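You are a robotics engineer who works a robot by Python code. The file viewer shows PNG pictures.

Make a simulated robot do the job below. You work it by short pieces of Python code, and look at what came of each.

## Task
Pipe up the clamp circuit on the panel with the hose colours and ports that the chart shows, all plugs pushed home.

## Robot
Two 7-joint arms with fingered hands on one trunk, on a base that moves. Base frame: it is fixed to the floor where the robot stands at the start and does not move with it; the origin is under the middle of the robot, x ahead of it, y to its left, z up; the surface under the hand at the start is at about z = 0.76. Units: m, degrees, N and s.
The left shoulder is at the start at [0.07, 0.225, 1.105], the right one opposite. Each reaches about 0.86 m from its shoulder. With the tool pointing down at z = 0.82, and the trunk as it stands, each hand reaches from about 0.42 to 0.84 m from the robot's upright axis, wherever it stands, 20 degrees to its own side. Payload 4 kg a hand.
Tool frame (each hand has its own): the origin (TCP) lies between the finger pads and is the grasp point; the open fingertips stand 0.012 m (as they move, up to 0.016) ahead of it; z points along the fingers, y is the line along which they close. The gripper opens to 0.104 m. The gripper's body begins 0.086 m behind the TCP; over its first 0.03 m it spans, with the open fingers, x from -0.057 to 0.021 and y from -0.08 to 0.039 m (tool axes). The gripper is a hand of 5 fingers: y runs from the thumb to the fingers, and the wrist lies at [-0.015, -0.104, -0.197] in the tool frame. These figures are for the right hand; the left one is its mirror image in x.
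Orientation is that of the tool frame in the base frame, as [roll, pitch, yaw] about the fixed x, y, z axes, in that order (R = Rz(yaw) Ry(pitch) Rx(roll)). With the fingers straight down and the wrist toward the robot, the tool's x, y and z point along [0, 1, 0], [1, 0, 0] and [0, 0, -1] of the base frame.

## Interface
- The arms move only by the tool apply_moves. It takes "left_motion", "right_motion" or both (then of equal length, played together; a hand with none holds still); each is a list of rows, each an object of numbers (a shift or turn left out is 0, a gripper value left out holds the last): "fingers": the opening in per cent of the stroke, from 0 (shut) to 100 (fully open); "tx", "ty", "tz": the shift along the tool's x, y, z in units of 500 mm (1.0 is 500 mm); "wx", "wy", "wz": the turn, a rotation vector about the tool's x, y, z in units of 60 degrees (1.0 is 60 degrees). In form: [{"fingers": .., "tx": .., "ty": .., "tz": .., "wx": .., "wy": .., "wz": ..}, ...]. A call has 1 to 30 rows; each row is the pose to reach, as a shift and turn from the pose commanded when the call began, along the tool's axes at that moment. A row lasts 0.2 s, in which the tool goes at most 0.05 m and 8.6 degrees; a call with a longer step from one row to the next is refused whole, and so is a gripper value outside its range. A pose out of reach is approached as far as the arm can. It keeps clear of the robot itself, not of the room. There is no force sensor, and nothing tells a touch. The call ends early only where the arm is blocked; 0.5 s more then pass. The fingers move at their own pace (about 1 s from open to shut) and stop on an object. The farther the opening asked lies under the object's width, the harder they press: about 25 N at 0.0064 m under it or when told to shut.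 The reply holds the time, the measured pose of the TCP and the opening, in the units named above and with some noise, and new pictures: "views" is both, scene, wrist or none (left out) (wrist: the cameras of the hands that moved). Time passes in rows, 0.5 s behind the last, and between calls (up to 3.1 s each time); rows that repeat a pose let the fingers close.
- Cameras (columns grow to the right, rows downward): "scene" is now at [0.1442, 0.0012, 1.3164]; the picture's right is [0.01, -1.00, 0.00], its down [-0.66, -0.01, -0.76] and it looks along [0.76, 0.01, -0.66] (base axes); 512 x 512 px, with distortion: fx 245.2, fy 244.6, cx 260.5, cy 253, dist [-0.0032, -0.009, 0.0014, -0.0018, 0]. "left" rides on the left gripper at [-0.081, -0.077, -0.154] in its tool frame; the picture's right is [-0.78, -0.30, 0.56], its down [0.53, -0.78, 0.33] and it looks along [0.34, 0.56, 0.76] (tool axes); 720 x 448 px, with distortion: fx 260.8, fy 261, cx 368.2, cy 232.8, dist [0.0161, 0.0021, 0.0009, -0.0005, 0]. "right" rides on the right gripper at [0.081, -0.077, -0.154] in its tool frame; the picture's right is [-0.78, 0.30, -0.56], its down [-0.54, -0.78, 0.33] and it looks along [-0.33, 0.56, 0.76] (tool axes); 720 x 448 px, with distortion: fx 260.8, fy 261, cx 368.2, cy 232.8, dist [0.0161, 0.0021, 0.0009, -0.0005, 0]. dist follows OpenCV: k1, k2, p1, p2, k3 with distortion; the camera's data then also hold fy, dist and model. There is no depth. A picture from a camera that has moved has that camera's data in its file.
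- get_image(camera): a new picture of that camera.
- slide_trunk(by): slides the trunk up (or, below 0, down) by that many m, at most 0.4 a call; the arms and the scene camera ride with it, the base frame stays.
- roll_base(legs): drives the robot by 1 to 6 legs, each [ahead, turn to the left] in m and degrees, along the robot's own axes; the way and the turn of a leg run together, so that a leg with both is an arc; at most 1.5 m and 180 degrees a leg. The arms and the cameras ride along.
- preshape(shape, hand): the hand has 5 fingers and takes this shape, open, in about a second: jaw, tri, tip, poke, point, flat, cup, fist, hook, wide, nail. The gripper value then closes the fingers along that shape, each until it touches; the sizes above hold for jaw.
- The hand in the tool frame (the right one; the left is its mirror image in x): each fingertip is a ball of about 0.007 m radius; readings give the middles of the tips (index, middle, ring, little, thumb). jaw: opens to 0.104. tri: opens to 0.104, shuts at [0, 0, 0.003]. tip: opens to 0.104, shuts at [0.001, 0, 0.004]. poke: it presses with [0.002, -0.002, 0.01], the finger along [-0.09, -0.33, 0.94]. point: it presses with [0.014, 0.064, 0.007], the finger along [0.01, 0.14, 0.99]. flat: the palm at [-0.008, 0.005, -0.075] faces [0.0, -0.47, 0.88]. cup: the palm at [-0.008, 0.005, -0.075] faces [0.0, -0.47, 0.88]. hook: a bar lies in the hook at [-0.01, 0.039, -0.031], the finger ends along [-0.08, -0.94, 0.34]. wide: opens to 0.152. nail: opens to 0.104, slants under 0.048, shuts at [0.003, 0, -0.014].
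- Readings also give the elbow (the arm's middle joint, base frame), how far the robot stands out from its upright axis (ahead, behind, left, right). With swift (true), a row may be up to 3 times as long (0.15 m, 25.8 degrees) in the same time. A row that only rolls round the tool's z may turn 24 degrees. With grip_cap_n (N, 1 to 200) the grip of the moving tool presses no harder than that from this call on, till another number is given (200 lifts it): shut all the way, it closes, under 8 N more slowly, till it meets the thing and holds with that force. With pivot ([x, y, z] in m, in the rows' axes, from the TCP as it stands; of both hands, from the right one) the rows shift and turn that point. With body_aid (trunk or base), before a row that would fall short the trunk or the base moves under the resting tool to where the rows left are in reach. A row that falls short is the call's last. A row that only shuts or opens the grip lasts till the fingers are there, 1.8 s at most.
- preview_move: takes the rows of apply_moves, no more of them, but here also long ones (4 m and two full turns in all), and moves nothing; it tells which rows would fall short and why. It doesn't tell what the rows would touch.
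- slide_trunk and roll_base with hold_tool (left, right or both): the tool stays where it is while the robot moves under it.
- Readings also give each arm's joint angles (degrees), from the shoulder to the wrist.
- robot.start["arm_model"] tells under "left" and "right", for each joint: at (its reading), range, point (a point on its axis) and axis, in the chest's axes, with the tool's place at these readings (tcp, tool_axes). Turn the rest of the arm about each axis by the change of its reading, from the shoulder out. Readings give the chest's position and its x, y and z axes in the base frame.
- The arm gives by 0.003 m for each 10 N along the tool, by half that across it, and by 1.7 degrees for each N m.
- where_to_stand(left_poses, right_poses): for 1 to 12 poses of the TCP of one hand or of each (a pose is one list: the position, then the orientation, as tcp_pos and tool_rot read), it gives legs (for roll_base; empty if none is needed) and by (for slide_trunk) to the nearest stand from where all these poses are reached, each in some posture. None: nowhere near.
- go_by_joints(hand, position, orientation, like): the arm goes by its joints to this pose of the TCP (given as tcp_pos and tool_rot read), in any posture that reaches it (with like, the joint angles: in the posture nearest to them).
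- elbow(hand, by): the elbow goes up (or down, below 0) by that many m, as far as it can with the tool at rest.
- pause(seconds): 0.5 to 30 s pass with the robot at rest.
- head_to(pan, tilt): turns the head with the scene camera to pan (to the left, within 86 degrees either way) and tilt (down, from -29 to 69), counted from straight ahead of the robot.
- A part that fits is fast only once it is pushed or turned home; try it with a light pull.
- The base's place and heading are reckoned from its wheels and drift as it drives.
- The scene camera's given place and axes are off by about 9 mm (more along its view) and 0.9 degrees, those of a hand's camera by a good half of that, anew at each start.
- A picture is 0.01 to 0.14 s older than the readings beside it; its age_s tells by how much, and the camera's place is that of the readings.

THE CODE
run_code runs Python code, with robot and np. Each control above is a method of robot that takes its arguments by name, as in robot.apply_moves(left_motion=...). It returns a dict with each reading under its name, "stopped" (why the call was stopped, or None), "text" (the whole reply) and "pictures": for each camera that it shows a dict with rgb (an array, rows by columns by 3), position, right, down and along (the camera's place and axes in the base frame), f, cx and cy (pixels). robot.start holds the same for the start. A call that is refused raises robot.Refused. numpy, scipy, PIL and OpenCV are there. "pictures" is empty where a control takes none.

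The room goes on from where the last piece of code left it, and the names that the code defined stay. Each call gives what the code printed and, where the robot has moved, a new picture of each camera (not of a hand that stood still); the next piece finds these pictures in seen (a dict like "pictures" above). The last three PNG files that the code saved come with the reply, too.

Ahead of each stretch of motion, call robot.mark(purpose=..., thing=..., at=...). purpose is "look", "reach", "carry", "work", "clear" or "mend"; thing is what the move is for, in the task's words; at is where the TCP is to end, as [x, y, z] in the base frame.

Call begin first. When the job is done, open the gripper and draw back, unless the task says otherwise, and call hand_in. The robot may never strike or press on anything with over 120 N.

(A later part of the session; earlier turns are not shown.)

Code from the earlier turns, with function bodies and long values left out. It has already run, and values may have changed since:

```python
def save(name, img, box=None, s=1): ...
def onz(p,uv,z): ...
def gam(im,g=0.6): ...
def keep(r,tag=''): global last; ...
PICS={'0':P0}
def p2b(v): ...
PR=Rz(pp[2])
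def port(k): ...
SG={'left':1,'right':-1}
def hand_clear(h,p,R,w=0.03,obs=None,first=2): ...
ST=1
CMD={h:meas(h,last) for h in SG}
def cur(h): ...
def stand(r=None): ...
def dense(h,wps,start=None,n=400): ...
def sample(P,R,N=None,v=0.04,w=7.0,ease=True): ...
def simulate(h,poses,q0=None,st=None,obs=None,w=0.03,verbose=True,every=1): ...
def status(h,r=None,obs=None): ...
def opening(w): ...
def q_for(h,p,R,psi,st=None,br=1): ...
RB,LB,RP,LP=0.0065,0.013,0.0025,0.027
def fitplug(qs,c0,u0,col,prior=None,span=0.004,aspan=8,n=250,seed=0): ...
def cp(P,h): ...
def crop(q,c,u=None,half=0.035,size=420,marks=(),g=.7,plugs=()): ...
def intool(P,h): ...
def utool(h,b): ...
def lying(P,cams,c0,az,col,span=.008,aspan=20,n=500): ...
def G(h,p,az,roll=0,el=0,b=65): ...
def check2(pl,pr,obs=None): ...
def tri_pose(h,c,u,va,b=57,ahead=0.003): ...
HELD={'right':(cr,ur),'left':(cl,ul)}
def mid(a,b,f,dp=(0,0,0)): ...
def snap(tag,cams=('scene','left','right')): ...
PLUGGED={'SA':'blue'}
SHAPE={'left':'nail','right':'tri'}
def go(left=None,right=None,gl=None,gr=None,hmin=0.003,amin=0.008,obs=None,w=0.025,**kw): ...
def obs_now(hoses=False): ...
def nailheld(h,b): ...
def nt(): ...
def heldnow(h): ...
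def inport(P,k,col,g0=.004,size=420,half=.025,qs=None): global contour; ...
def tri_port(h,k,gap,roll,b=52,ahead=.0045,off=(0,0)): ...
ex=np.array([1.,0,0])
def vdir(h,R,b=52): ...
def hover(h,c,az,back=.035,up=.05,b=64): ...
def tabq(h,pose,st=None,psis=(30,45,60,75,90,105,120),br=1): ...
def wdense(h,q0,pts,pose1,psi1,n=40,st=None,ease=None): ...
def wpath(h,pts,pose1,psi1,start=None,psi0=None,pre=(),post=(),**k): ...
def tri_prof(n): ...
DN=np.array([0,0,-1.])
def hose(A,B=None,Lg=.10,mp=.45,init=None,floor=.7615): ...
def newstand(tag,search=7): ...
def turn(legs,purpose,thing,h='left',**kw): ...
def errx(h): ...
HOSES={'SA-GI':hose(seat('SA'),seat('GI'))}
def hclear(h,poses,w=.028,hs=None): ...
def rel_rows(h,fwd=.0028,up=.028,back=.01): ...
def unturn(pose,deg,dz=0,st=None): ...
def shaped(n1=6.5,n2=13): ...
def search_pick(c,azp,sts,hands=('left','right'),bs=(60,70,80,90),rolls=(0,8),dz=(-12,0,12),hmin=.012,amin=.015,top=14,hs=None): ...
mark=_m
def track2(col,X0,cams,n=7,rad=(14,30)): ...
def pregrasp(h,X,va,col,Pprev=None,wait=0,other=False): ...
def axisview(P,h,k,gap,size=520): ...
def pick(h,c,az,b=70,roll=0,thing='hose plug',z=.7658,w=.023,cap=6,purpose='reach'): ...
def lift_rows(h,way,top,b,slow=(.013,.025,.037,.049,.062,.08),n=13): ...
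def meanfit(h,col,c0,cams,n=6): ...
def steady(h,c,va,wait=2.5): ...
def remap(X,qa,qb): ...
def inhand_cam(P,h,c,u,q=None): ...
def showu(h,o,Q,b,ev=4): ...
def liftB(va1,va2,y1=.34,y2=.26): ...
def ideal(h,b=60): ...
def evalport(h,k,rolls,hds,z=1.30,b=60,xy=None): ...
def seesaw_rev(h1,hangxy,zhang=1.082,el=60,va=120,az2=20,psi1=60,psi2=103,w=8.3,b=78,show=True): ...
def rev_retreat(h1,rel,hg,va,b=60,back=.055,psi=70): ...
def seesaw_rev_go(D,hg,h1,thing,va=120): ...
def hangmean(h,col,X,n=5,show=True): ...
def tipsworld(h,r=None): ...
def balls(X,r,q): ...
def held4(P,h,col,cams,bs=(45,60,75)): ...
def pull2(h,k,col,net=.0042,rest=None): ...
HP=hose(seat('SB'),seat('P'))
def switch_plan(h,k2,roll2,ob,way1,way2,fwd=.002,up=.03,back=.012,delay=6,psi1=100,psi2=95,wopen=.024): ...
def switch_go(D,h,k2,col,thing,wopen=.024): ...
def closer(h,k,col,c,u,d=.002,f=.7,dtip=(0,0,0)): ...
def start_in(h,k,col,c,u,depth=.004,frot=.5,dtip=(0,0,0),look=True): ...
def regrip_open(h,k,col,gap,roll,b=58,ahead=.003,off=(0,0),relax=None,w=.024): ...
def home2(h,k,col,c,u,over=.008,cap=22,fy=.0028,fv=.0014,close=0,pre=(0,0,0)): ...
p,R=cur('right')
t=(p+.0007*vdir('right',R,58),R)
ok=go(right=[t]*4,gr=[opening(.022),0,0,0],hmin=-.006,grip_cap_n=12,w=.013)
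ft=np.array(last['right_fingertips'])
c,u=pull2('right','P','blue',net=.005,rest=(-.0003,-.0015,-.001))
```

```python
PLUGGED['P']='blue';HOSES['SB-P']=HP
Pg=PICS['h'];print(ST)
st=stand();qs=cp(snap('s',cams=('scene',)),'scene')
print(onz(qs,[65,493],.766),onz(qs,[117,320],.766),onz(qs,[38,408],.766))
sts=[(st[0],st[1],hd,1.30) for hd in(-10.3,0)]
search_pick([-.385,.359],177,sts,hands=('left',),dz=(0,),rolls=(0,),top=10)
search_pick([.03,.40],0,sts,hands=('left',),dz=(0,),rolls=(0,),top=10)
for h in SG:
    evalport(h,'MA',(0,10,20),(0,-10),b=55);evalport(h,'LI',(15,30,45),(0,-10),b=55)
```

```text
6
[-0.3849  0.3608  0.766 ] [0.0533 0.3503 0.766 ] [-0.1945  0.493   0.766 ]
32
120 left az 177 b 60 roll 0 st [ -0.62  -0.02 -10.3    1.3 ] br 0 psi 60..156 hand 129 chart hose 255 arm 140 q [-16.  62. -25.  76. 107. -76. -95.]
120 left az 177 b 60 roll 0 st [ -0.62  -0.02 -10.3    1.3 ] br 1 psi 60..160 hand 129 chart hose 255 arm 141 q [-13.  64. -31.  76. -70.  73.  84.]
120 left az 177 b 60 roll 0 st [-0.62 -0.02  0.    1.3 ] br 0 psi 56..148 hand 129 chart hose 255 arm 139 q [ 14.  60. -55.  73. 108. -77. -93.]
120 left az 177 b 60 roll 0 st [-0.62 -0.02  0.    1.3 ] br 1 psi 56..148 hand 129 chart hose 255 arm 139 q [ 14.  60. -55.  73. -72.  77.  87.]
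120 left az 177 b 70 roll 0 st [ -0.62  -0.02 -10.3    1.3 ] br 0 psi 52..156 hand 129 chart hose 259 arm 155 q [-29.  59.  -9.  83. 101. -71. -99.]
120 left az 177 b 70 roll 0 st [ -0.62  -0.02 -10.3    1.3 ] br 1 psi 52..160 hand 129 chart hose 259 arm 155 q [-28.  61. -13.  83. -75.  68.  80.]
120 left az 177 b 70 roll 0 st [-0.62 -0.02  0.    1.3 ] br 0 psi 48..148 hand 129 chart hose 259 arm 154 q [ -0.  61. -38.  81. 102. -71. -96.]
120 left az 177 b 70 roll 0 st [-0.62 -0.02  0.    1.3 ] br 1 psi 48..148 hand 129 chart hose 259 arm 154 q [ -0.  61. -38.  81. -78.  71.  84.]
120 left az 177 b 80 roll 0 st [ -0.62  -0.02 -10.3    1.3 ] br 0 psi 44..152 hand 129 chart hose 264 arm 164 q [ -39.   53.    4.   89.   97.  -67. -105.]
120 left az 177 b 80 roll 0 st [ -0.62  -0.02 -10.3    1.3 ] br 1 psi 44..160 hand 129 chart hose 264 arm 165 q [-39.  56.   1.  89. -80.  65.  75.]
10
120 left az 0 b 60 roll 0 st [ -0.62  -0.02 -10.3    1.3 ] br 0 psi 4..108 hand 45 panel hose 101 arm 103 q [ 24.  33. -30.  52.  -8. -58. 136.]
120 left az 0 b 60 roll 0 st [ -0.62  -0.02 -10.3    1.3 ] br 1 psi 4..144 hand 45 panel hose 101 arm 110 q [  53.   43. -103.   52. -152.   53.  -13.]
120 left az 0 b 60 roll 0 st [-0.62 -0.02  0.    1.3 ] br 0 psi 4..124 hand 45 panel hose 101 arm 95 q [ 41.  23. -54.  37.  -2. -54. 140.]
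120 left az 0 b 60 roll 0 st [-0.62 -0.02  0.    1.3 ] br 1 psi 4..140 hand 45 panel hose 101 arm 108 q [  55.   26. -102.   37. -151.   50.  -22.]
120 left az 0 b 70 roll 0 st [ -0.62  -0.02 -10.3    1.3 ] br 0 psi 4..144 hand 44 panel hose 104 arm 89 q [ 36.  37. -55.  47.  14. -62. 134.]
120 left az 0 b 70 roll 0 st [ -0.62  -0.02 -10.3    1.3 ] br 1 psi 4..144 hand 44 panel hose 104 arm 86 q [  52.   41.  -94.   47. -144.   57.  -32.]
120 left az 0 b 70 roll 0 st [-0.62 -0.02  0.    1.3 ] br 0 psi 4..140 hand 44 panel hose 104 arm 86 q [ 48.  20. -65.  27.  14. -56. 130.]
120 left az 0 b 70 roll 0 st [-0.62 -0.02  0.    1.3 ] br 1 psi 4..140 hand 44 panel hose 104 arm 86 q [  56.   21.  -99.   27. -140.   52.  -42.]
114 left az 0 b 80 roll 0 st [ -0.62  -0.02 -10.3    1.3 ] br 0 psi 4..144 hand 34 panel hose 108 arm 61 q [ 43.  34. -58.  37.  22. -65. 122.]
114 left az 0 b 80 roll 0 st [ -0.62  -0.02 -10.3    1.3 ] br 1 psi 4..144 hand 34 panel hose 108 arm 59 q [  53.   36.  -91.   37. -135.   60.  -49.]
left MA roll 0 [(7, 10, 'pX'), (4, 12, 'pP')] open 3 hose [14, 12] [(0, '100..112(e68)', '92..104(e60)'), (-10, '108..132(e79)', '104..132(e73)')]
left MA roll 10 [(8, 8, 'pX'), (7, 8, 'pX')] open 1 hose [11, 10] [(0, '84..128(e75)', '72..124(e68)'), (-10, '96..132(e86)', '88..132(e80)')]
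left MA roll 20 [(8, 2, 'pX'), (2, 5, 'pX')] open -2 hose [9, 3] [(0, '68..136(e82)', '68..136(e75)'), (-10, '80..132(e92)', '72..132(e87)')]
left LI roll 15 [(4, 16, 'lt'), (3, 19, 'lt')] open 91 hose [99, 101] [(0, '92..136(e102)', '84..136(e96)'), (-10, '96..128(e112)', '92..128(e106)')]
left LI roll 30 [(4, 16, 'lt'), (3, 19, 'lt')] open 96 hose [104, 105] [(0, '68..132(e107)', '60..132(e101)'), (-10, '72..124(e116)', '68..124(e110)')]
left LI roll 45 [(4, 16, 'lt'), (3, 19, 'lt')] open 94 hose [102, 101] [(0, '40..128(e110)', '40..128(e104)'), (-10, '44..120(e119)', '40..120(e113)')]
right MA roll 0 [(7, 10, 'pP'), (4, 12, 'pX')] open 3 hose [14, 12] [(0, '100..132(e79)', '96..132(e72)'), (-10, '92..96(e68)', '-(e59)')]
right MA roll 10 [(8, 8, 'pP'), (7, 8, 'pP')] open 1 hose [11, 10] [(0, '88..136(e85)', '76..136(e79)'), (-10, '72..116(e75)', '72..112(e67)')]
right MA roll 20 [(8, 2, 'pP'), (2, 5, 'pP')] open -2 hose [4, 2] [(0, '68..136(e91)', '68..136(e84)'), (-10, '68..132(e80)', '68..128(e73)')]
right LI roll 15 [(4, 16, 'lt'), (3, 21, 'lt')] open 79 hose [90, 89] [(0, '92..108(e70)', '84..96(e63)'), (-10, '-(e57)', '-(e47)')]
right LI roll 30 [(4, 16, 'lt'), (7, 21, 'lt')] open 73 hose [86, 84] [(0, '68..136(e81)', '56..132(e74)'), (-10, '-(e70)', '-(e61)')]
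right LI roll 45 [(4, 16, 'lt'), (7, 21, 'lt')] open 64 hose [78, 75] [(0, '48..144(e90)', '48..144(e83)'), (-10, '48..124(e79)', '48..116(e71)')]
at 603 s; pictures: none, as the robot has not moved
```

```python
SHAPE['left']='nail';R1=np.array([-.385,.361])
b=72;g=G('left',[*R1,.79],177,0,0,b);tabq('left',g,psis=(60,80,100,120));q0=q_for('left',*g,100)
for e in (G('left',[-.22,.33,1.0],30,80,0,b),G('left',[-.2,.32,1.0],0,80,0,b)):
    tabq('left',e,psis=(60,80,100,120));o,Q=wdense('left',q0,[np.array([-.35,.365,.87])],e,90);showu('left',o,Q,b)
for P_,az in(([-.13,.29,1.15],0),([-.12,.28,1.25],-10),([-.11,.2,1.4],-15),([-.11,.06,1.5],-15)):
    print(P_,az);tabq('left',G('left',P_,az,85,0,b),psis=(60,80,100,120))
SHAPE['left']='tri'
```

```text
psi 60 [ -28.   31.   26.   89. -110.  102.   80.] arm 170 Ez 1.047
  psi 80 [-33.  44.  14.  89. -95.  88.  83.] arm 175 Ez 1.095
  psi 100 [-36.  57.   2.  89. -81.  74.  82.] arm 180 Ez 1.147
  psi 120 [-33.  70. -16.  89. -66.  60.  78.] arm 185 Ez 1.195
  psi 60 [ -44.   29.   45.  126. -102.   68.  -49.] arm 197 Ez 1.090
  psi 80 [-59.  42.  44. 126. -95.  50. -46.] arm 254 Ez 1.166
  psi 100 [-77.  54.  47. 126. -88.  31. -45.] arm 264 Ez 1.248
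  psi 120 [-104.   64.   61.  126.  -71.   13.  -54.] arm 267 Ez 1.325
[-0.384  0.362  0.798] u az 175 el -4 y_z 0.01 [-40.  57.   6.  92. -82.  73.  79.] hand 36
[-0.379  0.365  0.828] u az 167 el -19 y_z -0.00 [-53.  53.  21. 102. -83.  69.  66.] hand 66
[-0.371  0.366  0.855] u az 156 el -32 y_z -0.08 [-62.  49.  31. 109. -84.  66.  53.] hand 91
[-0.36   0.367  0.879] u az 141 el -43 y_z -0.20 [-67.  45.  37. 115. -85.  63.  40.] hand 110
[-0.347  0.366  0.901] u az 121 el -48 y_z -0.36 [-69.  41.  41. 120. -86.  59.  27.] hand 126
[-0.331  0.364  0.921] u az 98 el -48 y_z -0.52 [-71.  39.  44. 123. -87.  56.  14.] hand 138
[-0.311  0.359  0.941] u az 77 el -42 y_z -0.68 [-71.  38.  45. 125. -88.  52.   1.] hand 136
[-0.289  0.353  0.959] u az 61 el -32 y_z -0.82 [-71.  39.  46. 127. -89.  49. -12.] hand 134
[-0.263  0.345  0.976] u az 48 el -20 y_z -0.93 [-70.  42.  46. 127. -90.  46. -26.] hand 134
[-0.235  0.335  0.993] u az 36 el -7 y_z -0.98 [-68.  46.  45. 126. -91.  42. -39.] hand 136
[-0.22  0.33  1.  ] u az 30 el 0 y_z -0.98 [-67.  48.  45. 126. -92.  41. -45.] hand 136
  psi 60 [-32.  43.  39. 109. -86.  83. -75.] arm 255 Ez 1.098
  psi 80 [-47.  56.  38. 109. -75.  67. -78.] arm 277 Ez 1.172
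  psi 100 [-69.  68.  45. 109. -60.  52. -85.] arm 282 Ez 1.250
  psi 120 [-114.   76.   76.  109.  -38.   39. -101.] arm 285 Ez 1.323
[-0.384  0.362  0.798] u az 175 el -4 y_z 0.02 [-40.  57.   6.  91. -81.  73.  78.] hand 36
[-0.378  0.366  0.83 ] u az 165 el -20 y_z 0.05 [-52.  54.  20.  99. -80.  72.  62.] hand 68
[-0.37   0.368  0.858] u az 154 el -35 y_z -0.01 [-60.  50.  30. 106. -78.  70.  45.] hand 95
[-0.358  0.369  0.882] u az 137 el -47 y_z -0.14 [-65.  47.  37. 110. -77.  69.  28.] hand 115
[-0.343  0.369  0.904] u az 112 el -54 y_z -0.30 [-67.  45.  41. 113. -75.  67.  11.] hand 130
[-0.325  0.366  0.924] u az 81 el -53 y_z -0.48 [-68.  45.  44. 114. -74.  66.  -5.] hand 144
[-0.303  0.36   0.943] u az 56 el -46 y_z -0.66 [-68.  46.  45. 115. -73.  64. -22.] hand 154
[-0.277  0.352  0.961] u az 36 el -34 y_z -0.82 [-67.  49.  46. 114. -71.  63. -39.] hand 155
[-0.249  0.341  0.978] u az 21 el -20 y_z -0.93 [-64.  53.  45. 113. -70.  61. -56.] hand 156
[-0.217  0.328  0.993] u az 7 el -7 y_z -0.98 [-60.  59.  42. 110. -68.  60. -72.] hand 151
[-0.2   0.32  1.  ] u az 0 el 0 y_z -0.98 [-57.  62.  40. 109. -68.  59. -81.] hand 147
[-0.13, 0.29, 1.15] 0
  psi 60 [-19.  62.  37. 109. -72.  84. -56.] arm 297 Ez 1.161
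  psi 80 [-48.  74.  52. 109. -59.  69. -63.] arm 309 Ez 1.241
  psi 100 [-113.   78.  103.  109.  -42.   56.  -75.] arm 311 Ez 1.327
  psi 120 [198.  69. 138. 109. -19.  47. -93.] arm 310 Ez 1.408
[-0.12, 0.28, 1.25] -10
  psi 60 [  3.  74.  24. 101. -59.  93. -55.] arm 299 Ez 1.223
  psi 80 [-69.  85.  82. 101. -46.  80. -65.] arm 311 Ez 1.298
  psi 100 [204.  76. 155. 101. -31.  71. -77.] arm 314 Ez 1.378
  psi 120 [187.  62. 157. 101. -12.  65. -93.] arm 314 Ez 1.453
[-0.11, 0.2, 1.4] -15
  psi 60 [ 93.  74. -53.  93. -49.  95. -41.] arm 289 Ez 1.320
  psi 80 [ 147.   75. -120.   93.  -35.   85.  -52.] arm 293 Ez 1.383
  psi 100 [ 173.   64. -159.   93.  -20.   78.  -65.] arm 296 Ez 1.451
  psi 120 [ 179.   50. -177.   93.   -3.   75.  -80.] arm 274 Ez 1.514
[-0.11, 0.06, 1.5] -15
  psi 60 [111.  51. -59.  87. -53.  92. -22.] arm 303 Ez 1.390
  psi 80 [132.  55. -92.  87. -38.  82. -32.] arm 299 Ez 1.442
  psi 100 [ 153.   51. -123.   87.  -22.   75.  -44.] arm 274 Ez 1.496
  psi 120 [ 167.   41. -148.   87.   -3.   72.  -58.] arm 236 Ez 1.548
at 603 s; pictures: none, as the robot has not moved
```

```python
st=stand();dg=2-st[2]
SHAPE['left']='nail';hv=hover('left',R1,177,back=.03,up=.06,b=68);SHAPE['left']='tri'
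hvu=unturn(hv,dg);print(hvu[0]);tabq('left',hvu,psis=(80,100))
dl=wpath('left',[np.array([-.13,.2,1.0]),np.array([-.21,.31,.95])],hvu,100)
n0,w1=rel_rows('right',.0045,.03,.016)
wait=unturn(tri_pose('right',[-.20,-.02,1.12],DN,-120,b=62),dg)
dr=wpath('right',[np.array([-.10,-.125,1.07])],wait,80,pre=[w1],start=n0)
n=max(len(sample(*dl,w=8.3)),len(sample(*dr,w=8))+3);D={'left':sample(*dl,N=n,w=8.3),'right':[n0]*3+sample(*dr,N=n-3,w=8)}
check2(D['left'],D['right']);print(hclear('left',D['left']),hclear('right',D['right']))
print([int(1e3*hand_clear('right',*x,.03,obs_now())[0]) for x in D['right']],[int(1e3*hand_clear('left',*x,.03,obs_now())[0]) for x in D['left']])
```

```text
[-0.2835  0.2945  0.8106]
  psi 80 [  0.  56. -23.  85. -87.  89.  93.] arm 177 Ez 1.110
  psi 100 [ 17.  66. -52.  85. -72.  75.  91.] arm 179 Ez 1.164
left n 25 min mg 26 arm 112 hand 37 minq6 49 end q [  0.  56. -23.  85. -87.  89.  93.]
right n 25 min mg 31 arm 113 hand 5 minq6 41 end q [ 70.  55. -80. 119. -48.  41.  46.]
sep 149
[81, 94, 101, 104, 109, 115, 122, 130, 140, 150, 160, 170, 179, 186, 190, 189, 189, 182, 173, 164, 156, 150, 140, 135, 134] [13, 13, 13, 13, 24, 29, 36, 44, 52, 61, 70, 79, 87, 94, 101, 109, 117, 126, 135, 144, 153, 163, 172, 175, 176]
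[4, 4, 4, 8, 18, 24, 33, 44, 56, 62, 69, 77, 85, 90, 83, 77, 74, 73, 73, 74, 76, 80, 82, 84, 85] [60, 59, 54, 47, 43, 42, 44, 46, 50, 55, 61, 66, 71, 73, 72, 70, 68, 69, 72, 77, 80, 72, 55, 42, 36]
at 603 s; pictures: none, as the robot has not moved
```

```python
TH='red hose for main valve A to left throttle IN'
mark('reach',TH,hvu[0])
ok=go(left=D['left'],right=D['right'],gl=opening(.03),gr=[opening(.028)]*8+[opening(.04)],hmin=-.002,grip_cap_n=6)
if ok:
    turn([[0,round(float(dg),1)]],'reach',TH)
    keep(robot.preshape(shape='nail',hand='left'));SHAPE['left']='nail'
    P=newstand('s7');c,az,im=lying(P,('left','scene'),R1,177,'red');save('a.png',im);status('left');status('right')
```

```text
left at [-0.2835  0.2945  0.8106] err [ 0.9  0.3 -0.2] [-0.   0.   0.2] q [  58.   69. -109.   84.  -51.   60.   82.] psi 124 arm 182 chart w 0.0276 z 1.303 t 608.6
right at [-0.212  -0.1125  1.1247] err [-0.2 -0.1 -1.1] [-0.   0.2 -0.1] q [ 46.  48. -51. 119. -66.  55.  58.] psi 64 arm 172 chart w 0.0396 z 1.303 t 608.6
None [0.0869, 0.0799, -13.1] 0.0276 0.0396 610.2
s7 scene 6; s7 left 0; s7 right 1; ba med 0.20 out 2/774 Z0 0.8479 stand [ 0.6968 -0.0605] -14.9 tips [ 1.6  0.1 -2.4  0.2 -1.9 -0.1  0.7  0.9]
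  scene [-1.3 -0.8 -0.3] [-0.71  0.27 -0.89]
  left [-6.   4.   1.8] [-0.71  0.1  -0.52]
  right [0.1 0.5 5.2] [-0.29  0.13  0.37]
stand [-0.624 -0.019  2.136  1.303]
plug [-0.3838  0.3603  0.766 ] az 175.1 [89.0, 75.0]
left at [-0.3578  0.3603  0.8104] err [0. 0. 0.] [-0. -0. -0.] q [  58.   69. -109.   85.  -51.   60.   82.] psi 124 arm 215 table w 0.0981 z 1.303 t 611.1
right at [-0.2003 -0.0223  1.1251] err [0. 0. 0.] [ 0. -0. -0.] q [ 47.  48. -51. 119. -66.  56.  58.] psi 64 arm 146 chart w 0.0396 z 1.303 t 611.1
at 611 s; pictures: scene, right, left, a.png
```

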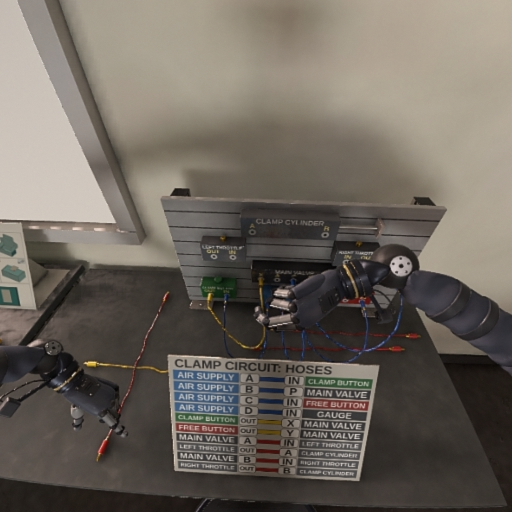

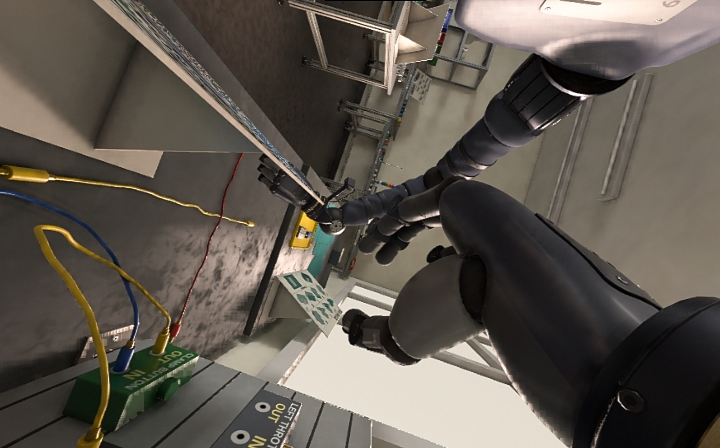

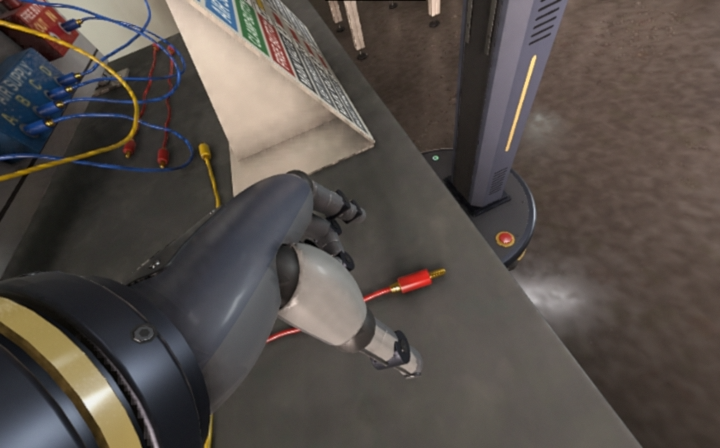

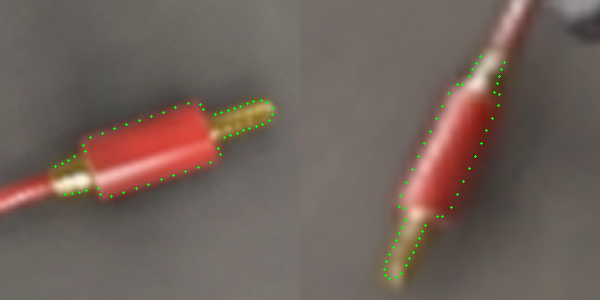

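```python
b=72;azp=az;cR=c.copy()
way=[([-.375,.365,.83],150,12),([-.345,.36,.875],115,38),([-.29,.34,.925],75,62),([-.21,.30,.98],35,78),([-.11,.275,1.06],8,85),([-.06,.265,1.125],-5,85)]
CM=CMD['left'];g=G('left',[cR[0],cR[1],.7894],azp,0,0,b);CMD['left']=(p2b(g[0]),PR@g[1])
r1,r2=lift_rows('left',way,([-.10,.09,1.495],-3,85),b);CMD['left']=CM
print(len(r1),len(r2));o=simulate('left',r1+r2,every=3,q0=q_for('left',*g,118),obs=nt())
Hh=hose((r1[-1][0],r1[-1][1]@utool('left',b)));print(Hh[-1])
```

```text
32 13
0 [-0.384  0.364  0.787] q [ 36.  70. -84.  90. -69.  61.  83.] psi 116 mg 54 arm 235 hand 128 chart step 7
3 [-0.373  0.369  0.821] q [ 34.  70. -75. 104. -94.  73.  91.] psi 104 mg 42 arm 179 hand 112 chart step 8
6 [-0.353  0.367  0.848] q [  47.   71.  -90.  118. -115.   75.   96.] psi 104 mg 40 arm 138 hand 95 chart step 7
9 [-0.327  0.363  0.874] q [  49.   73.  -95.  129. -137.   77.   94.] psi 104 mg 27 arm 140 hand 94 chart step 7
12 [-0.295  0.348  0.903] q [  44.   79.  -95.  135. -158.   69.   84.] psi 108 mg 6 arm 171 hand 100 chart step 9
15 [-0.259  0.327  0.932] q [  58.   86. -109.  136. -169.   50.   72.] psi 116 mg -5 arm 195 hand 108 chart step 9
18 [-0.215  0.297  0.965] q [ 113.   88. -158.  129. -157.   23.   44.] psi 116 mg -11 arm 221 hand 103 chart step 46
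21 [-0.146  0.272  1.02 ] q [ 106.   80. -137.  114.  -62.   20.  -54.] psi 112 mg 10 arm 242 hand 113 chart step 31
24 [-0.078  0.254  1.095] q [ 108.   66. -130.   93.  -30.   45.  -84.] psi 112 mg 17 arm 251 hand 116 panel step 9
27 [-0.059  0.25   1.149] q [ 114.   61. -130.   86.  -25.   55.  -86.] psi 112 mg 17 arm 236 hand 94 panel step 2
30 [-0.059  0.25   1.186] q [ 120.   60. -134.   86.  -24.   58.  -83.] psi 112 mg 13 arm 248 hand 94 panel step 2
33 [-0.061  0.242  1.261] q [ 129.   59. -132.   86.  -25.   63.  -75.] psi 108 mg 15 arm 275 hand 96 panel step 4
36 [-0.071  0.199  1.346] q [ 139.   54. -133.   88.  -22.   65.  -65.] psi 108 mg 14 arm 289 hand 141 panel step 4
39 [-0.087  0.127  1.431] q [ 144.   47. -125.   88.  -21.   65.  -51.] psi 108 mg 22 arm 278 hand 215 panel step 4
42 [-0.097  0.083  1.488] q [ 145.   41. -118.   83.  -22.   68.  -43.] psi 108 mg 25 arm 256 hand 252 wall step 2
44 [-0.099  0.075  1.494] q [ 145.   40. -117.   83.  -22.   68.  -41.] psi 108 mg 25 arm 253 hand 254 wall step 0
[-0.1296  0.2563  0.8197]
at 611 s; pictures: none, as the robot has not moved
```

```python
def lift_rows(h,way,top,b,slow=(.013,.025,.037,.049,.062,.08),n=13,start=None):
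    W=[G(h,w_[0],w_[1],w_[2],w_[3] if len(w_)>3 else 0,b) for w_ in way];up=W[-1]
    rows=sample(*dense(h,W,start=start),v=.035,w=8.2,ease=False)+[(up[0]+[0,0,d],up[1]) for d in slow]
    a=rows[-1];b_=G(h,top[0],top[1],top[2],0,b);f=tri_prof(n);fz=np.interp(np.arange(1,n+1),[0,1,n-4,n-2,n],[0,.1,.88,.98,1])
    return rows,[(np.r_[a[0][:2]*(1-x)+b_[0][:2]*x,a[0][2]*(1-z)+b_[0][2]*z],mid(a,b_,x)[1]) for x,z in zip(f,fz)]
way=[([-.365,.365,.825],152,10,-12),([-.32,.36,.865],118,36,-27),([-.26,.34,.91],78,62,-28),([-.19,.305,.965],40,78,-14),([-.11,.28,1.05],10,85,-3),([-.06,.275,1.11],-3,85,0)]
r1,r2=lift_rows('left',way,([-.10,.09,1.495],-3,85),b,slow=(.013,.025,.037,.05,.066,.085),start=g)
print(len(r1),len(r2));o=simulate('left',r1+r2,every=3,q0=q_for('left',*g,118),obs=nt())
```

```text
30 13
0 [-0.38   0.363  0.786] q [ 32.  71. -80.  90. -68.  59.  80.] psi 116 mg 56 arm 242 hand 129 chart step 6
3 [-0.358  0.367  0.816] q [ 47.  77. -94. 104. -84.  54.  78.] psi 116 mg 53 arm 215 hand 122 chart step 6
6 [-0.326  0.363  0.842] q [  55.   81. -102.  116. -103.   45.   78.] psi 116 mg 45 arm 206 hand 112 chart step 7
9 [-0.288  0.354  0.871] q [  58.   85. -104.  122. -118.   38.   70.] psi 116 mg 43 arm 212 hand 110 chart step 4
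12 [-0.245  0.335  0.905] q [  70.   87. -115.  123. -124.   29.   55.] psi 116 mg 32 arm 219 hand 109 chart step 6
15 [-0.205  0.309  0.938] q [  94.   85. -136.  121. -116.   21.   27.] psi 116 mg 11 arm 220 hand 107 chart step 11
18 [-0.158  0.284  0.985] q [ 106.   79. -143.  114.  -69.   18.  -34.] psi 116 mg 4 arm 232 hand 113 chart step 27
21 [-0.1    0.265  1.056] q [ 104.   71. -130.   99.  -35.   37.  -77.] psi 112 mg 17 arm 274 hand 140 panel step 11
24 [-0.059  0.26   1.122] q [ 109.   62. -128.   85.  -26.   53.  -87.] psi 112 mg 19 arm 239 hand 97 panel step 3
27 [-0.059  0.26   1.159] q [ 117.   62. -133.   86.  -25.   55.  -84.] psi 112 mg 14 arm 248 hand 97 panel step 3
30 [-0.059  0.258  1.224] q [ 124.   62. -132.   86.  -27.   61.  -77.] psi 108 mg 15 arm 270 hand 97 panel step 5
33 [-0.066  0.225  1.311] q [ 137.   57. -135.   88.  -23.   64.  -68.] psi 108 mg 12 arm 287 hand 119 panel step 4
36 [-0.082  0.154  1.399] q [ 143.   50. -129.   89.  -22.   64.  -55.] psi 108 mg 18 arm 289 hand 187 panel step 5
39 [-0.094  0.095  1.473] q [ 145.   43. -120.   85.  -22.   67.  -45.] psi 108 mg 25 arm 262 hand 250 wall step 3
42 [-0.099  0.075  1.494] q [ 145.   40. -117.   83.  -22.   68.  -41.] psi 108 mg 25 arm 253 hand 254 wall step 0
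at 611 s; pictures: none, as the robot has not moved
```

```python
way=[([-.35,.36,.835],152,8,-14),([-.28,.345,.885],118,34,-32),([-.2,.32,.935],76,60,-35),([-.13,.295,.99],36,78,-18),([-.075,.28,1.06],6,85,-3),([-.055,.275,1.11],-4,85,0)]
r1,r2=lift_rows('left',way,([-.10,.09,1.495],-3,85),b,slow=(.013,.025,.037,.05,.066,.085),start=g)
print(len(r1),len(r2));o=simulate('left',r1+r2,every=3,q0=q_for('left',*g,118),obs=nt())
```

```text
29 13
0 [-0.376  0.361  0.789] q [ 33.  71. -81.  90. -67.  59.  79.] psi 116 mg 56 arm 242 hand 127 chart step 5
3 [-0.339  0.361  0.828] q [ 31.  76. -71. 103. -83.  60.  75.] psi 108 mg 55 arm 217 hand 120 chart step 4
6 [-0.29   0.35   0.861] q [ 41.  80. -79. 113. -96.  50.  70.] psi 108 mg 65 arm 205 hand 105 chart step 4
9 [-0.234  0.333  0.897] q [  57.   81.  -94.  117. -100.   41.   55.] psi 108 mg 53 arm 206 hand 97 chart step 7
12 [-0.179  0.311  0.934] q [  73.   80. -107.  115.  -93.   34.   30.] psi 108 mg 40 arm 212 hand 99 chart step 9
15 [-0.138  0.291  0.969] q [  82.   77. -113.  111.  -82.   30.   -1.] psi 108 mg 34 arm 221 hand 110 chart step 11
18 [-0.1    0.276  1.011] q [  88.   73. -115.  102.  -56.   32.  -45.] psi 108 mg 32 arm 247 hand 135 chart step 16
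21 [-0.064  0.263  1.076] q [  96.   66. -117.   88.  -35.   48.  -81.] psi 108 mg 30 arm 246 hand 104 panel step 9
24 [-0.054  0.26   1.134] q [ 106.   63. -121.   84.  -30.   56.  -84.] psi 108 mg 26 arm 237 hand 92 panel step 3
27 [-0.054  0.26   1.175] q [ 114.   62. -126.   84.  -29.   59.  -81.] psi 108 mg 21 arm 248 hand 92 panel step 3
30 [-0.056  0.251  1.253] q [ 127.   60. -132.   85.  -25.   63.  -76.] psi 108 mg 15 arm 272 hand 93 panel step 5
33 [-0.067  0.206  1.341] q [ 139.   55. -133.   87.  -22.   65.  -65.] psi 108 mg 14 arm 287 hand 135 panel step 4
36 [-0.085  0.13   1.428] q [ 144.   47. -126.   88.  -22.   65.  -51.] psi 108 mg 21 arm 279 hand 213 panel step 5
39 [-0.097  0.084  1.488] q [ 145.   41. -119.   83.  -22.   68.  -43.] psi 108 mg 25 arm 256 hand 252 wall step 2
41 [-0.099  0.075  1.494] q [ 145.   40. -117.   83.  -22.   68.  -41.] psi 108 mg 25 arm 253 hand 254 wall step 0
at 611 s; pictures: none, as the robot has not moved
```

```python
ok=pick('left',cR,azp,b=b,thing=TH,z=.7653,w=.023,cap=6)
if ok:
    HELD['left']=nailheld('left',b)
    r1,r2=lift_rows('left',way,([-.10,.09,1.495],-3,85),b,slow=(.013,.025,.037,.05,.066,.085))
    mark('carry',TH,r2[-1][0]);ok=go(left=r1,gl=0,obs=nt())
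    P=snap('p');cc_,uu_=heldnow('left');q=cp(P,'left');save('a.png',np.hstack([crop(q,cc_,uu_,size=420),crop(cp(P,'scene'),cc_+[-.06,0,-.38],half=.1,size=420),crop(cp(P,'right'),cc_+[-.06,0,-.38],half=.1,size=420)]))
```

```text
left at [-0.3859  0.3605  0.7505] err [ 1.3 -0.8  1.5] [-0.1 -0.1 -0.1] q [  50.   66. -109.   80.  -49.   52.   72.] psi 131 arm 164 table w 0.0094 z 1.301 t 614.6
width 0.0094 [-0.0044, 0.0092, -0.0134] [-0.0031, -0.0122, -0.0156]
left at [-0.3859  0.3605  0.7745] err [-0.6 -0.5  0. ] [ 0.1 -0.  -0. ] q [  52.   69. -109.   85.  -51.   53.   75.] psi 129 arm 186 table w 0.0084 z 1.302 t 616.0
width 0.0084
left at [-0.0539  0.2602  1.1937] err [ 0.5  0.3 -1.2] [0.  0.  0.2] q [ 84.  66. -79.  84. -51.  70. -66.] psi 85 arm 252 panel w 0.0084 z 1.302 t 622.4
at 623 s; pictures: scene, left, a.png
```

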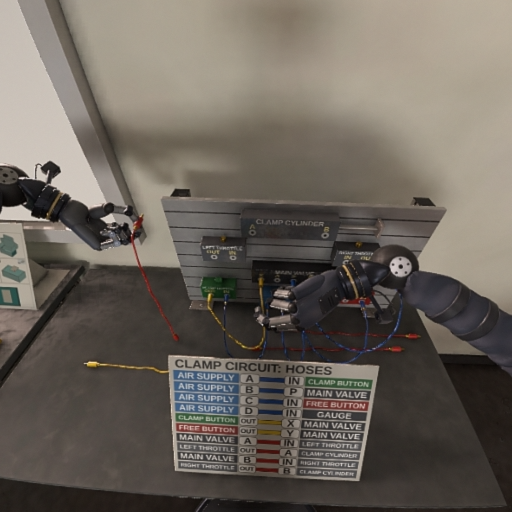

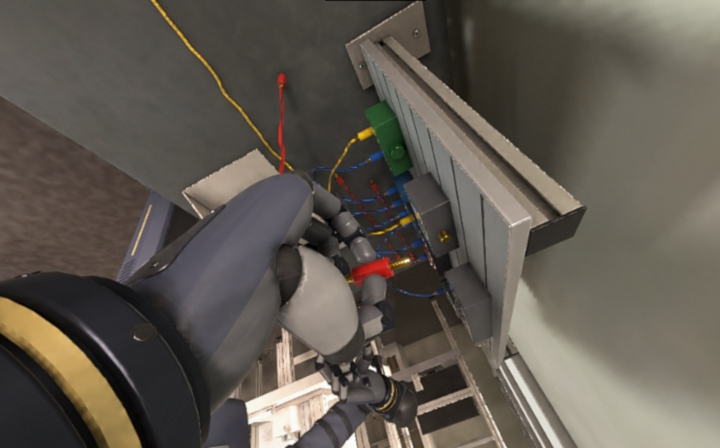

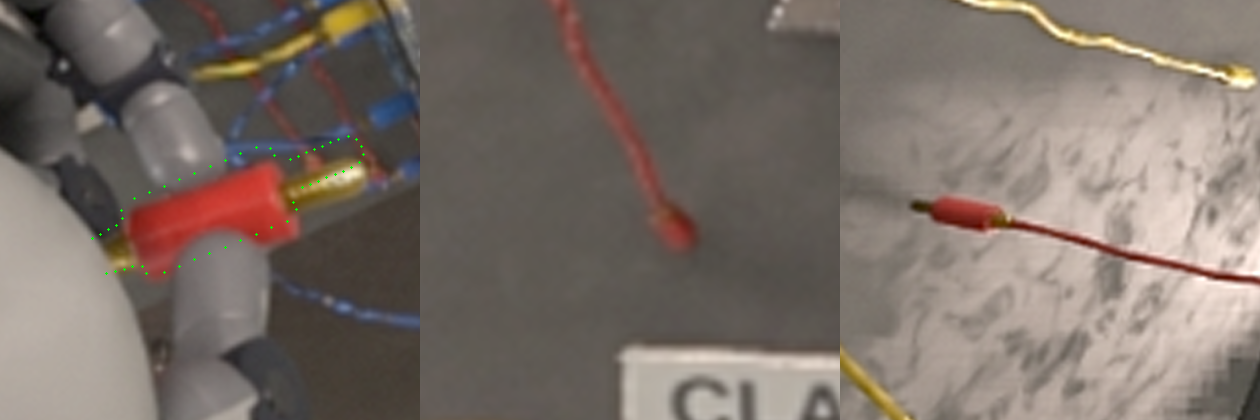

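```python
top=G('left',[-.10,.09,1.505],-3,85,0,b);a=cur('left');f=shaped(6.5,7);n=len(f);s=np.clip(np.arange(1,n+1)/(n*.8),0,1);fz=.5*s+.5*s*s*(3-2*s)
r2=[(np.r_[a[0][:2]*(1-x)+top[0][:2]*x,a[0][2]*(1-z)+top[0][2]*z],mid(a,top,x)[1]) for x,z in zip(f,fz)]
ok=go(left=r2,gl=0)
X0=hose(heldnow('left'))[-1]+.021*DN;print(X0)
X,amp,P=track2('red',X0,('scene','right'),n=7,rad=(18,50))
cc_,uu_=heldnow('left');q=cp(snap('p',cams=('left',)),'left')
save('a.png',np.hstack([crop(q,cc_,uu_,size=420),crop(cp(P,'scene'),X,DN,half=.05,size=420),crop(cp(P,'right'),X,DN,half=.05,size=420)]))
```

```text
left at [-0.0986  0.0752  1.5037] err [ 0.  -0.6 -0.1] [ 0.1  0.  -0.2] q [120.  41. -75.  80. -50.  82. -24.] psi 76 arm 346 sill w 0.0070 z 1.301 t 628.7
[-0.1683  0.0925  1.1014]
7 mean [-0.1652  0.0841  1.0924] amp [10.1  4.1  1.3] res 1.6
at 630 s; pictures: scene, left, a.png
```

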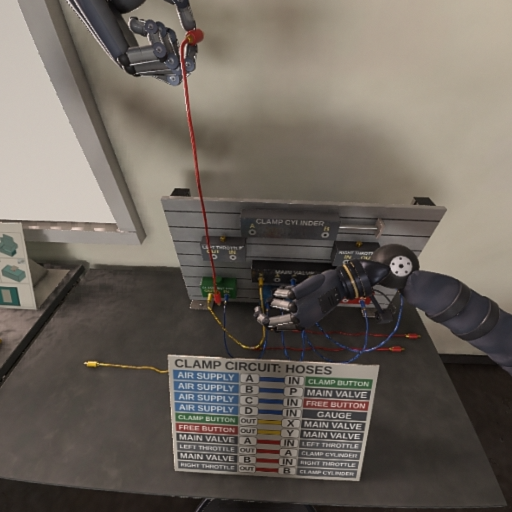

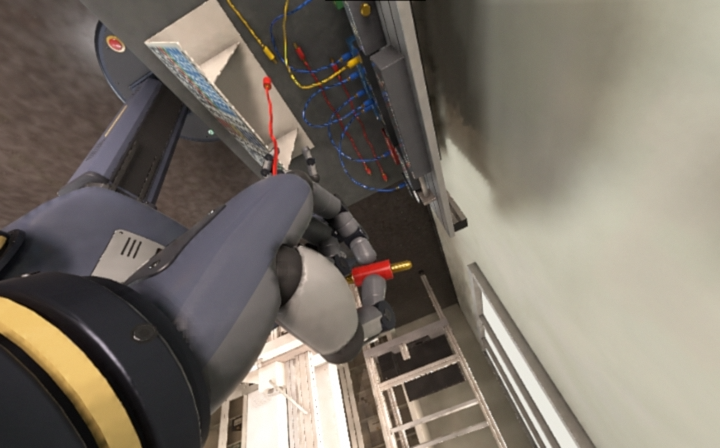

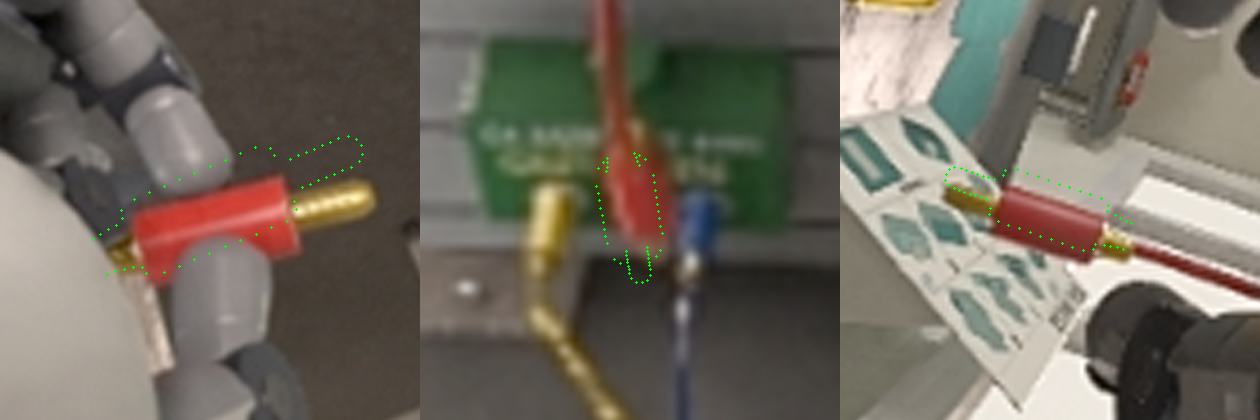

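```python
mark('reach','hanging plug of the red hose',tri_pose('right',X,DN,-120)[0])
c,u=pregrasp('right',X,-120,'red')
c,u,amp=meanfit('right','red',X,('right',),n=7);print(c,u,amp,last['left_grip_width'])
```

```text
right at [-0.1792  0.0598  1.0949] err [ 0.2 -0.2  1. ] [-0.1  0.   0.2] q [ 50.  34. -58. 110. -75.  52.  62.] psi 60 arm 96 chart w 0.0387 z 1.301 t 632.3
swing px [ 2.7  6.6 23.5]
own [-0.1622  0.076   1.0939] [-0.053  0.001 -0.999] [20.0]
+scene [-0.1606  0.0836  1.0939] [-0.071 -0.04  -0.997] [18.0, 50.0]
[[-167.9 -165.8 -164.6 -162.8 -161.1 -159.  -157.8]
 [  78.9   84.3   85.4   84.2   88.    88.6   89.9]
 [1094.  1093.4 1093.1 1093.6 1093.4 1093.2 1093.2]]
[-0.1627  0.0856  1.0934] [-0.0038 -0.0004 -1.    ] [0.005  0.0055 0.0004] 0.007
at 637 s; pictures: scene, right, a.png
```

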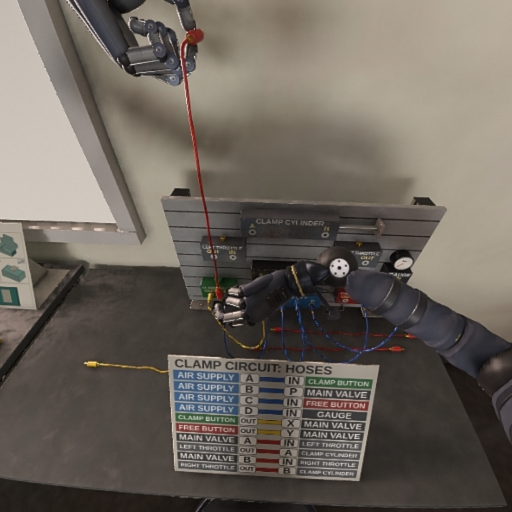

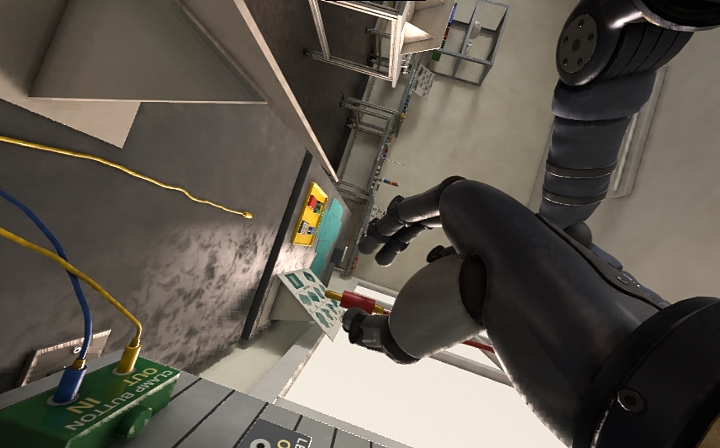

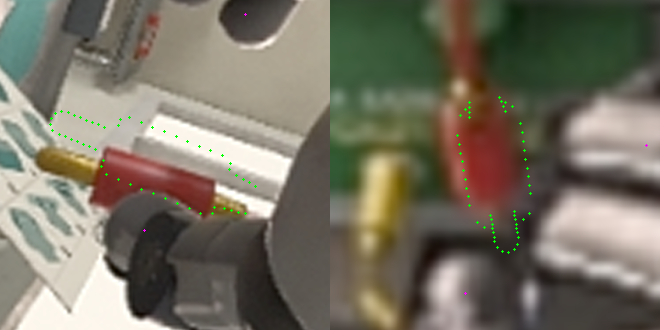

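```python
c=np.array([-.1635,.087,1.0934])
ok=steady('right',c,-120,wait=1.5)
def around(h,c,va,u=DN,w=.022):
    tp=tri_pose(h,c,u,va,ahead=.003);p0=cur(h);y=tp[1][:,1];d=tp[0]-p0[0];dl_=y*(d@y);da=d-dl_
    rows=[(p0[0]+dl_*f+da*g,mid(p0,tp,g)[1]) for f,g in((.15,0),(.5,.03),(.85,.25),(1,.6),(1,.9),(1,1))]
    return go(**{h:rows,'g'+h[0]:[opening(.024)]*5+[opening(w)]})
def between(h,col,n=5,b=62):
    p,R=cur(h);u0=utool(h,b);o=[]
    for i in range(n):
        P=snap('t',cams=(h,));q=intool(P,h)
        c,u,s=fitplug([q],np.array([0,0,.0036])+.003*u0,u0,col,prior=lambda c,u:((u-u0)**2).sum()/.06**2,aspan=3,span=.004,n=100);o.append(np.r_[c,u,s[0]])
    o=np.array(o);z0=o[:,2]-o[:,0]*o[:,5]/o[:,3];print('x',(o[:,0]*1e3).round(1),'y',(o[:,1]*1e3).round(1),'z0',(z0*1e3).round(1),o[:,6])
    save('a.png',crop(q,c,u,size=420));m=o.mean(0);return m[:3],m[3:6],z0.mean()
ok=around('right',c,-120);ct,ut,z0=between('right','red');print(last['left_grip_width'])
```

```text
right at [-0.1578  0.0588  1.094 ] err [ 0.8 -0.9 -0. ] [-0.   0.   0.1] q [ 51.  32. -58. 105. -73.  54.  58.] psi 59 arm 95 chart w 0.0228 z 1.301 t 641.8
right at [-0.1651  0.0842  1.0981] err [-1.  -0.9 -0.2] [-0.   0.   0.2] q [ 52.  29. -60. 105. -76.  52.  62.] psi 59 arm 91 chart w 0.0222 z 1.301 t 645.0
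x [11.9  0.7 -0.   6.4 -0.1] y [-14.5  13.4  14.3   4.4  14.6] z0 [-22.1  22.5  25.1   0.2  25.3] [56. 11. 11.  9. 10.]
0.0064
at 647 s; pictures: scene, right, left, a.png
```

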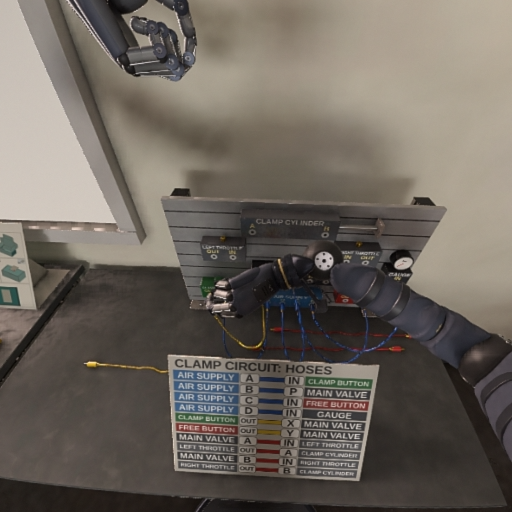

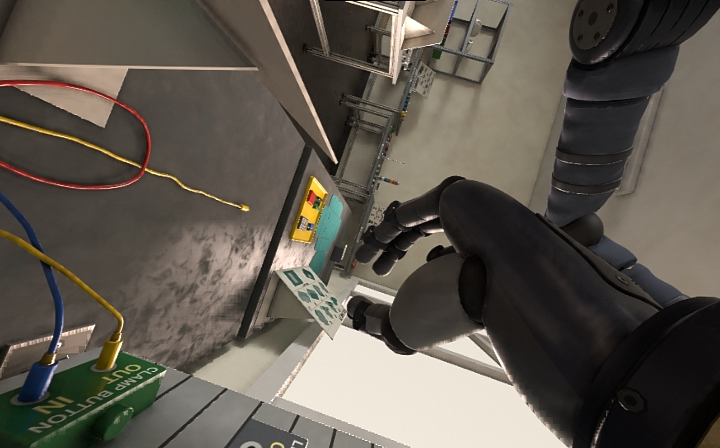

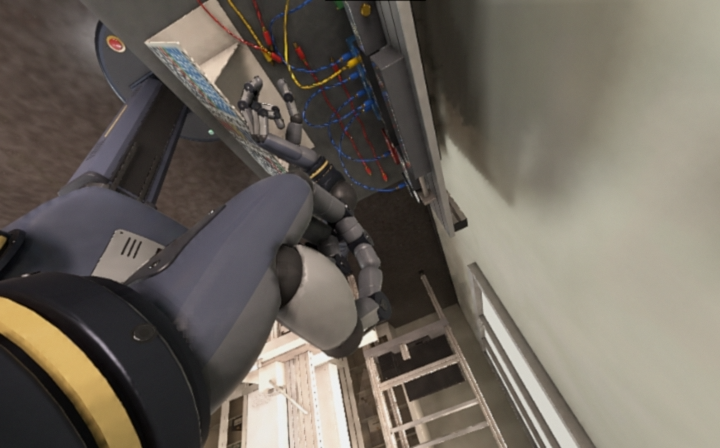

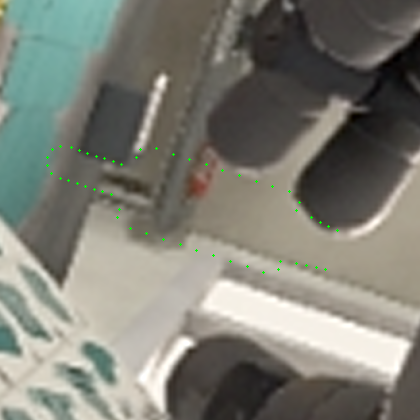

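```python
P=snap('f');print(last['left_fingertips'])
save('a.png',gam(P['left']['rgb'],.7),box=(140,0,460,200),s=4);save('b.png',gam(P['right']['rgb'],.7),box=(0,0,330,420),s=2.6);save('c.png',gam(P['scene']['rgb'],.7),box=(80,260,340,420),s=4)
```

```text
[[-0.0034, 0.0088, -0.0135], [0.0091, -0.0037, -0.0525], [0.0249, -0.006, -0.0615], [0.036, -0.0073, -0.0677], [-0.0035, -0.0134, -0.0139]]
at 647 s; pictures: a.png, b.png, c.png
```

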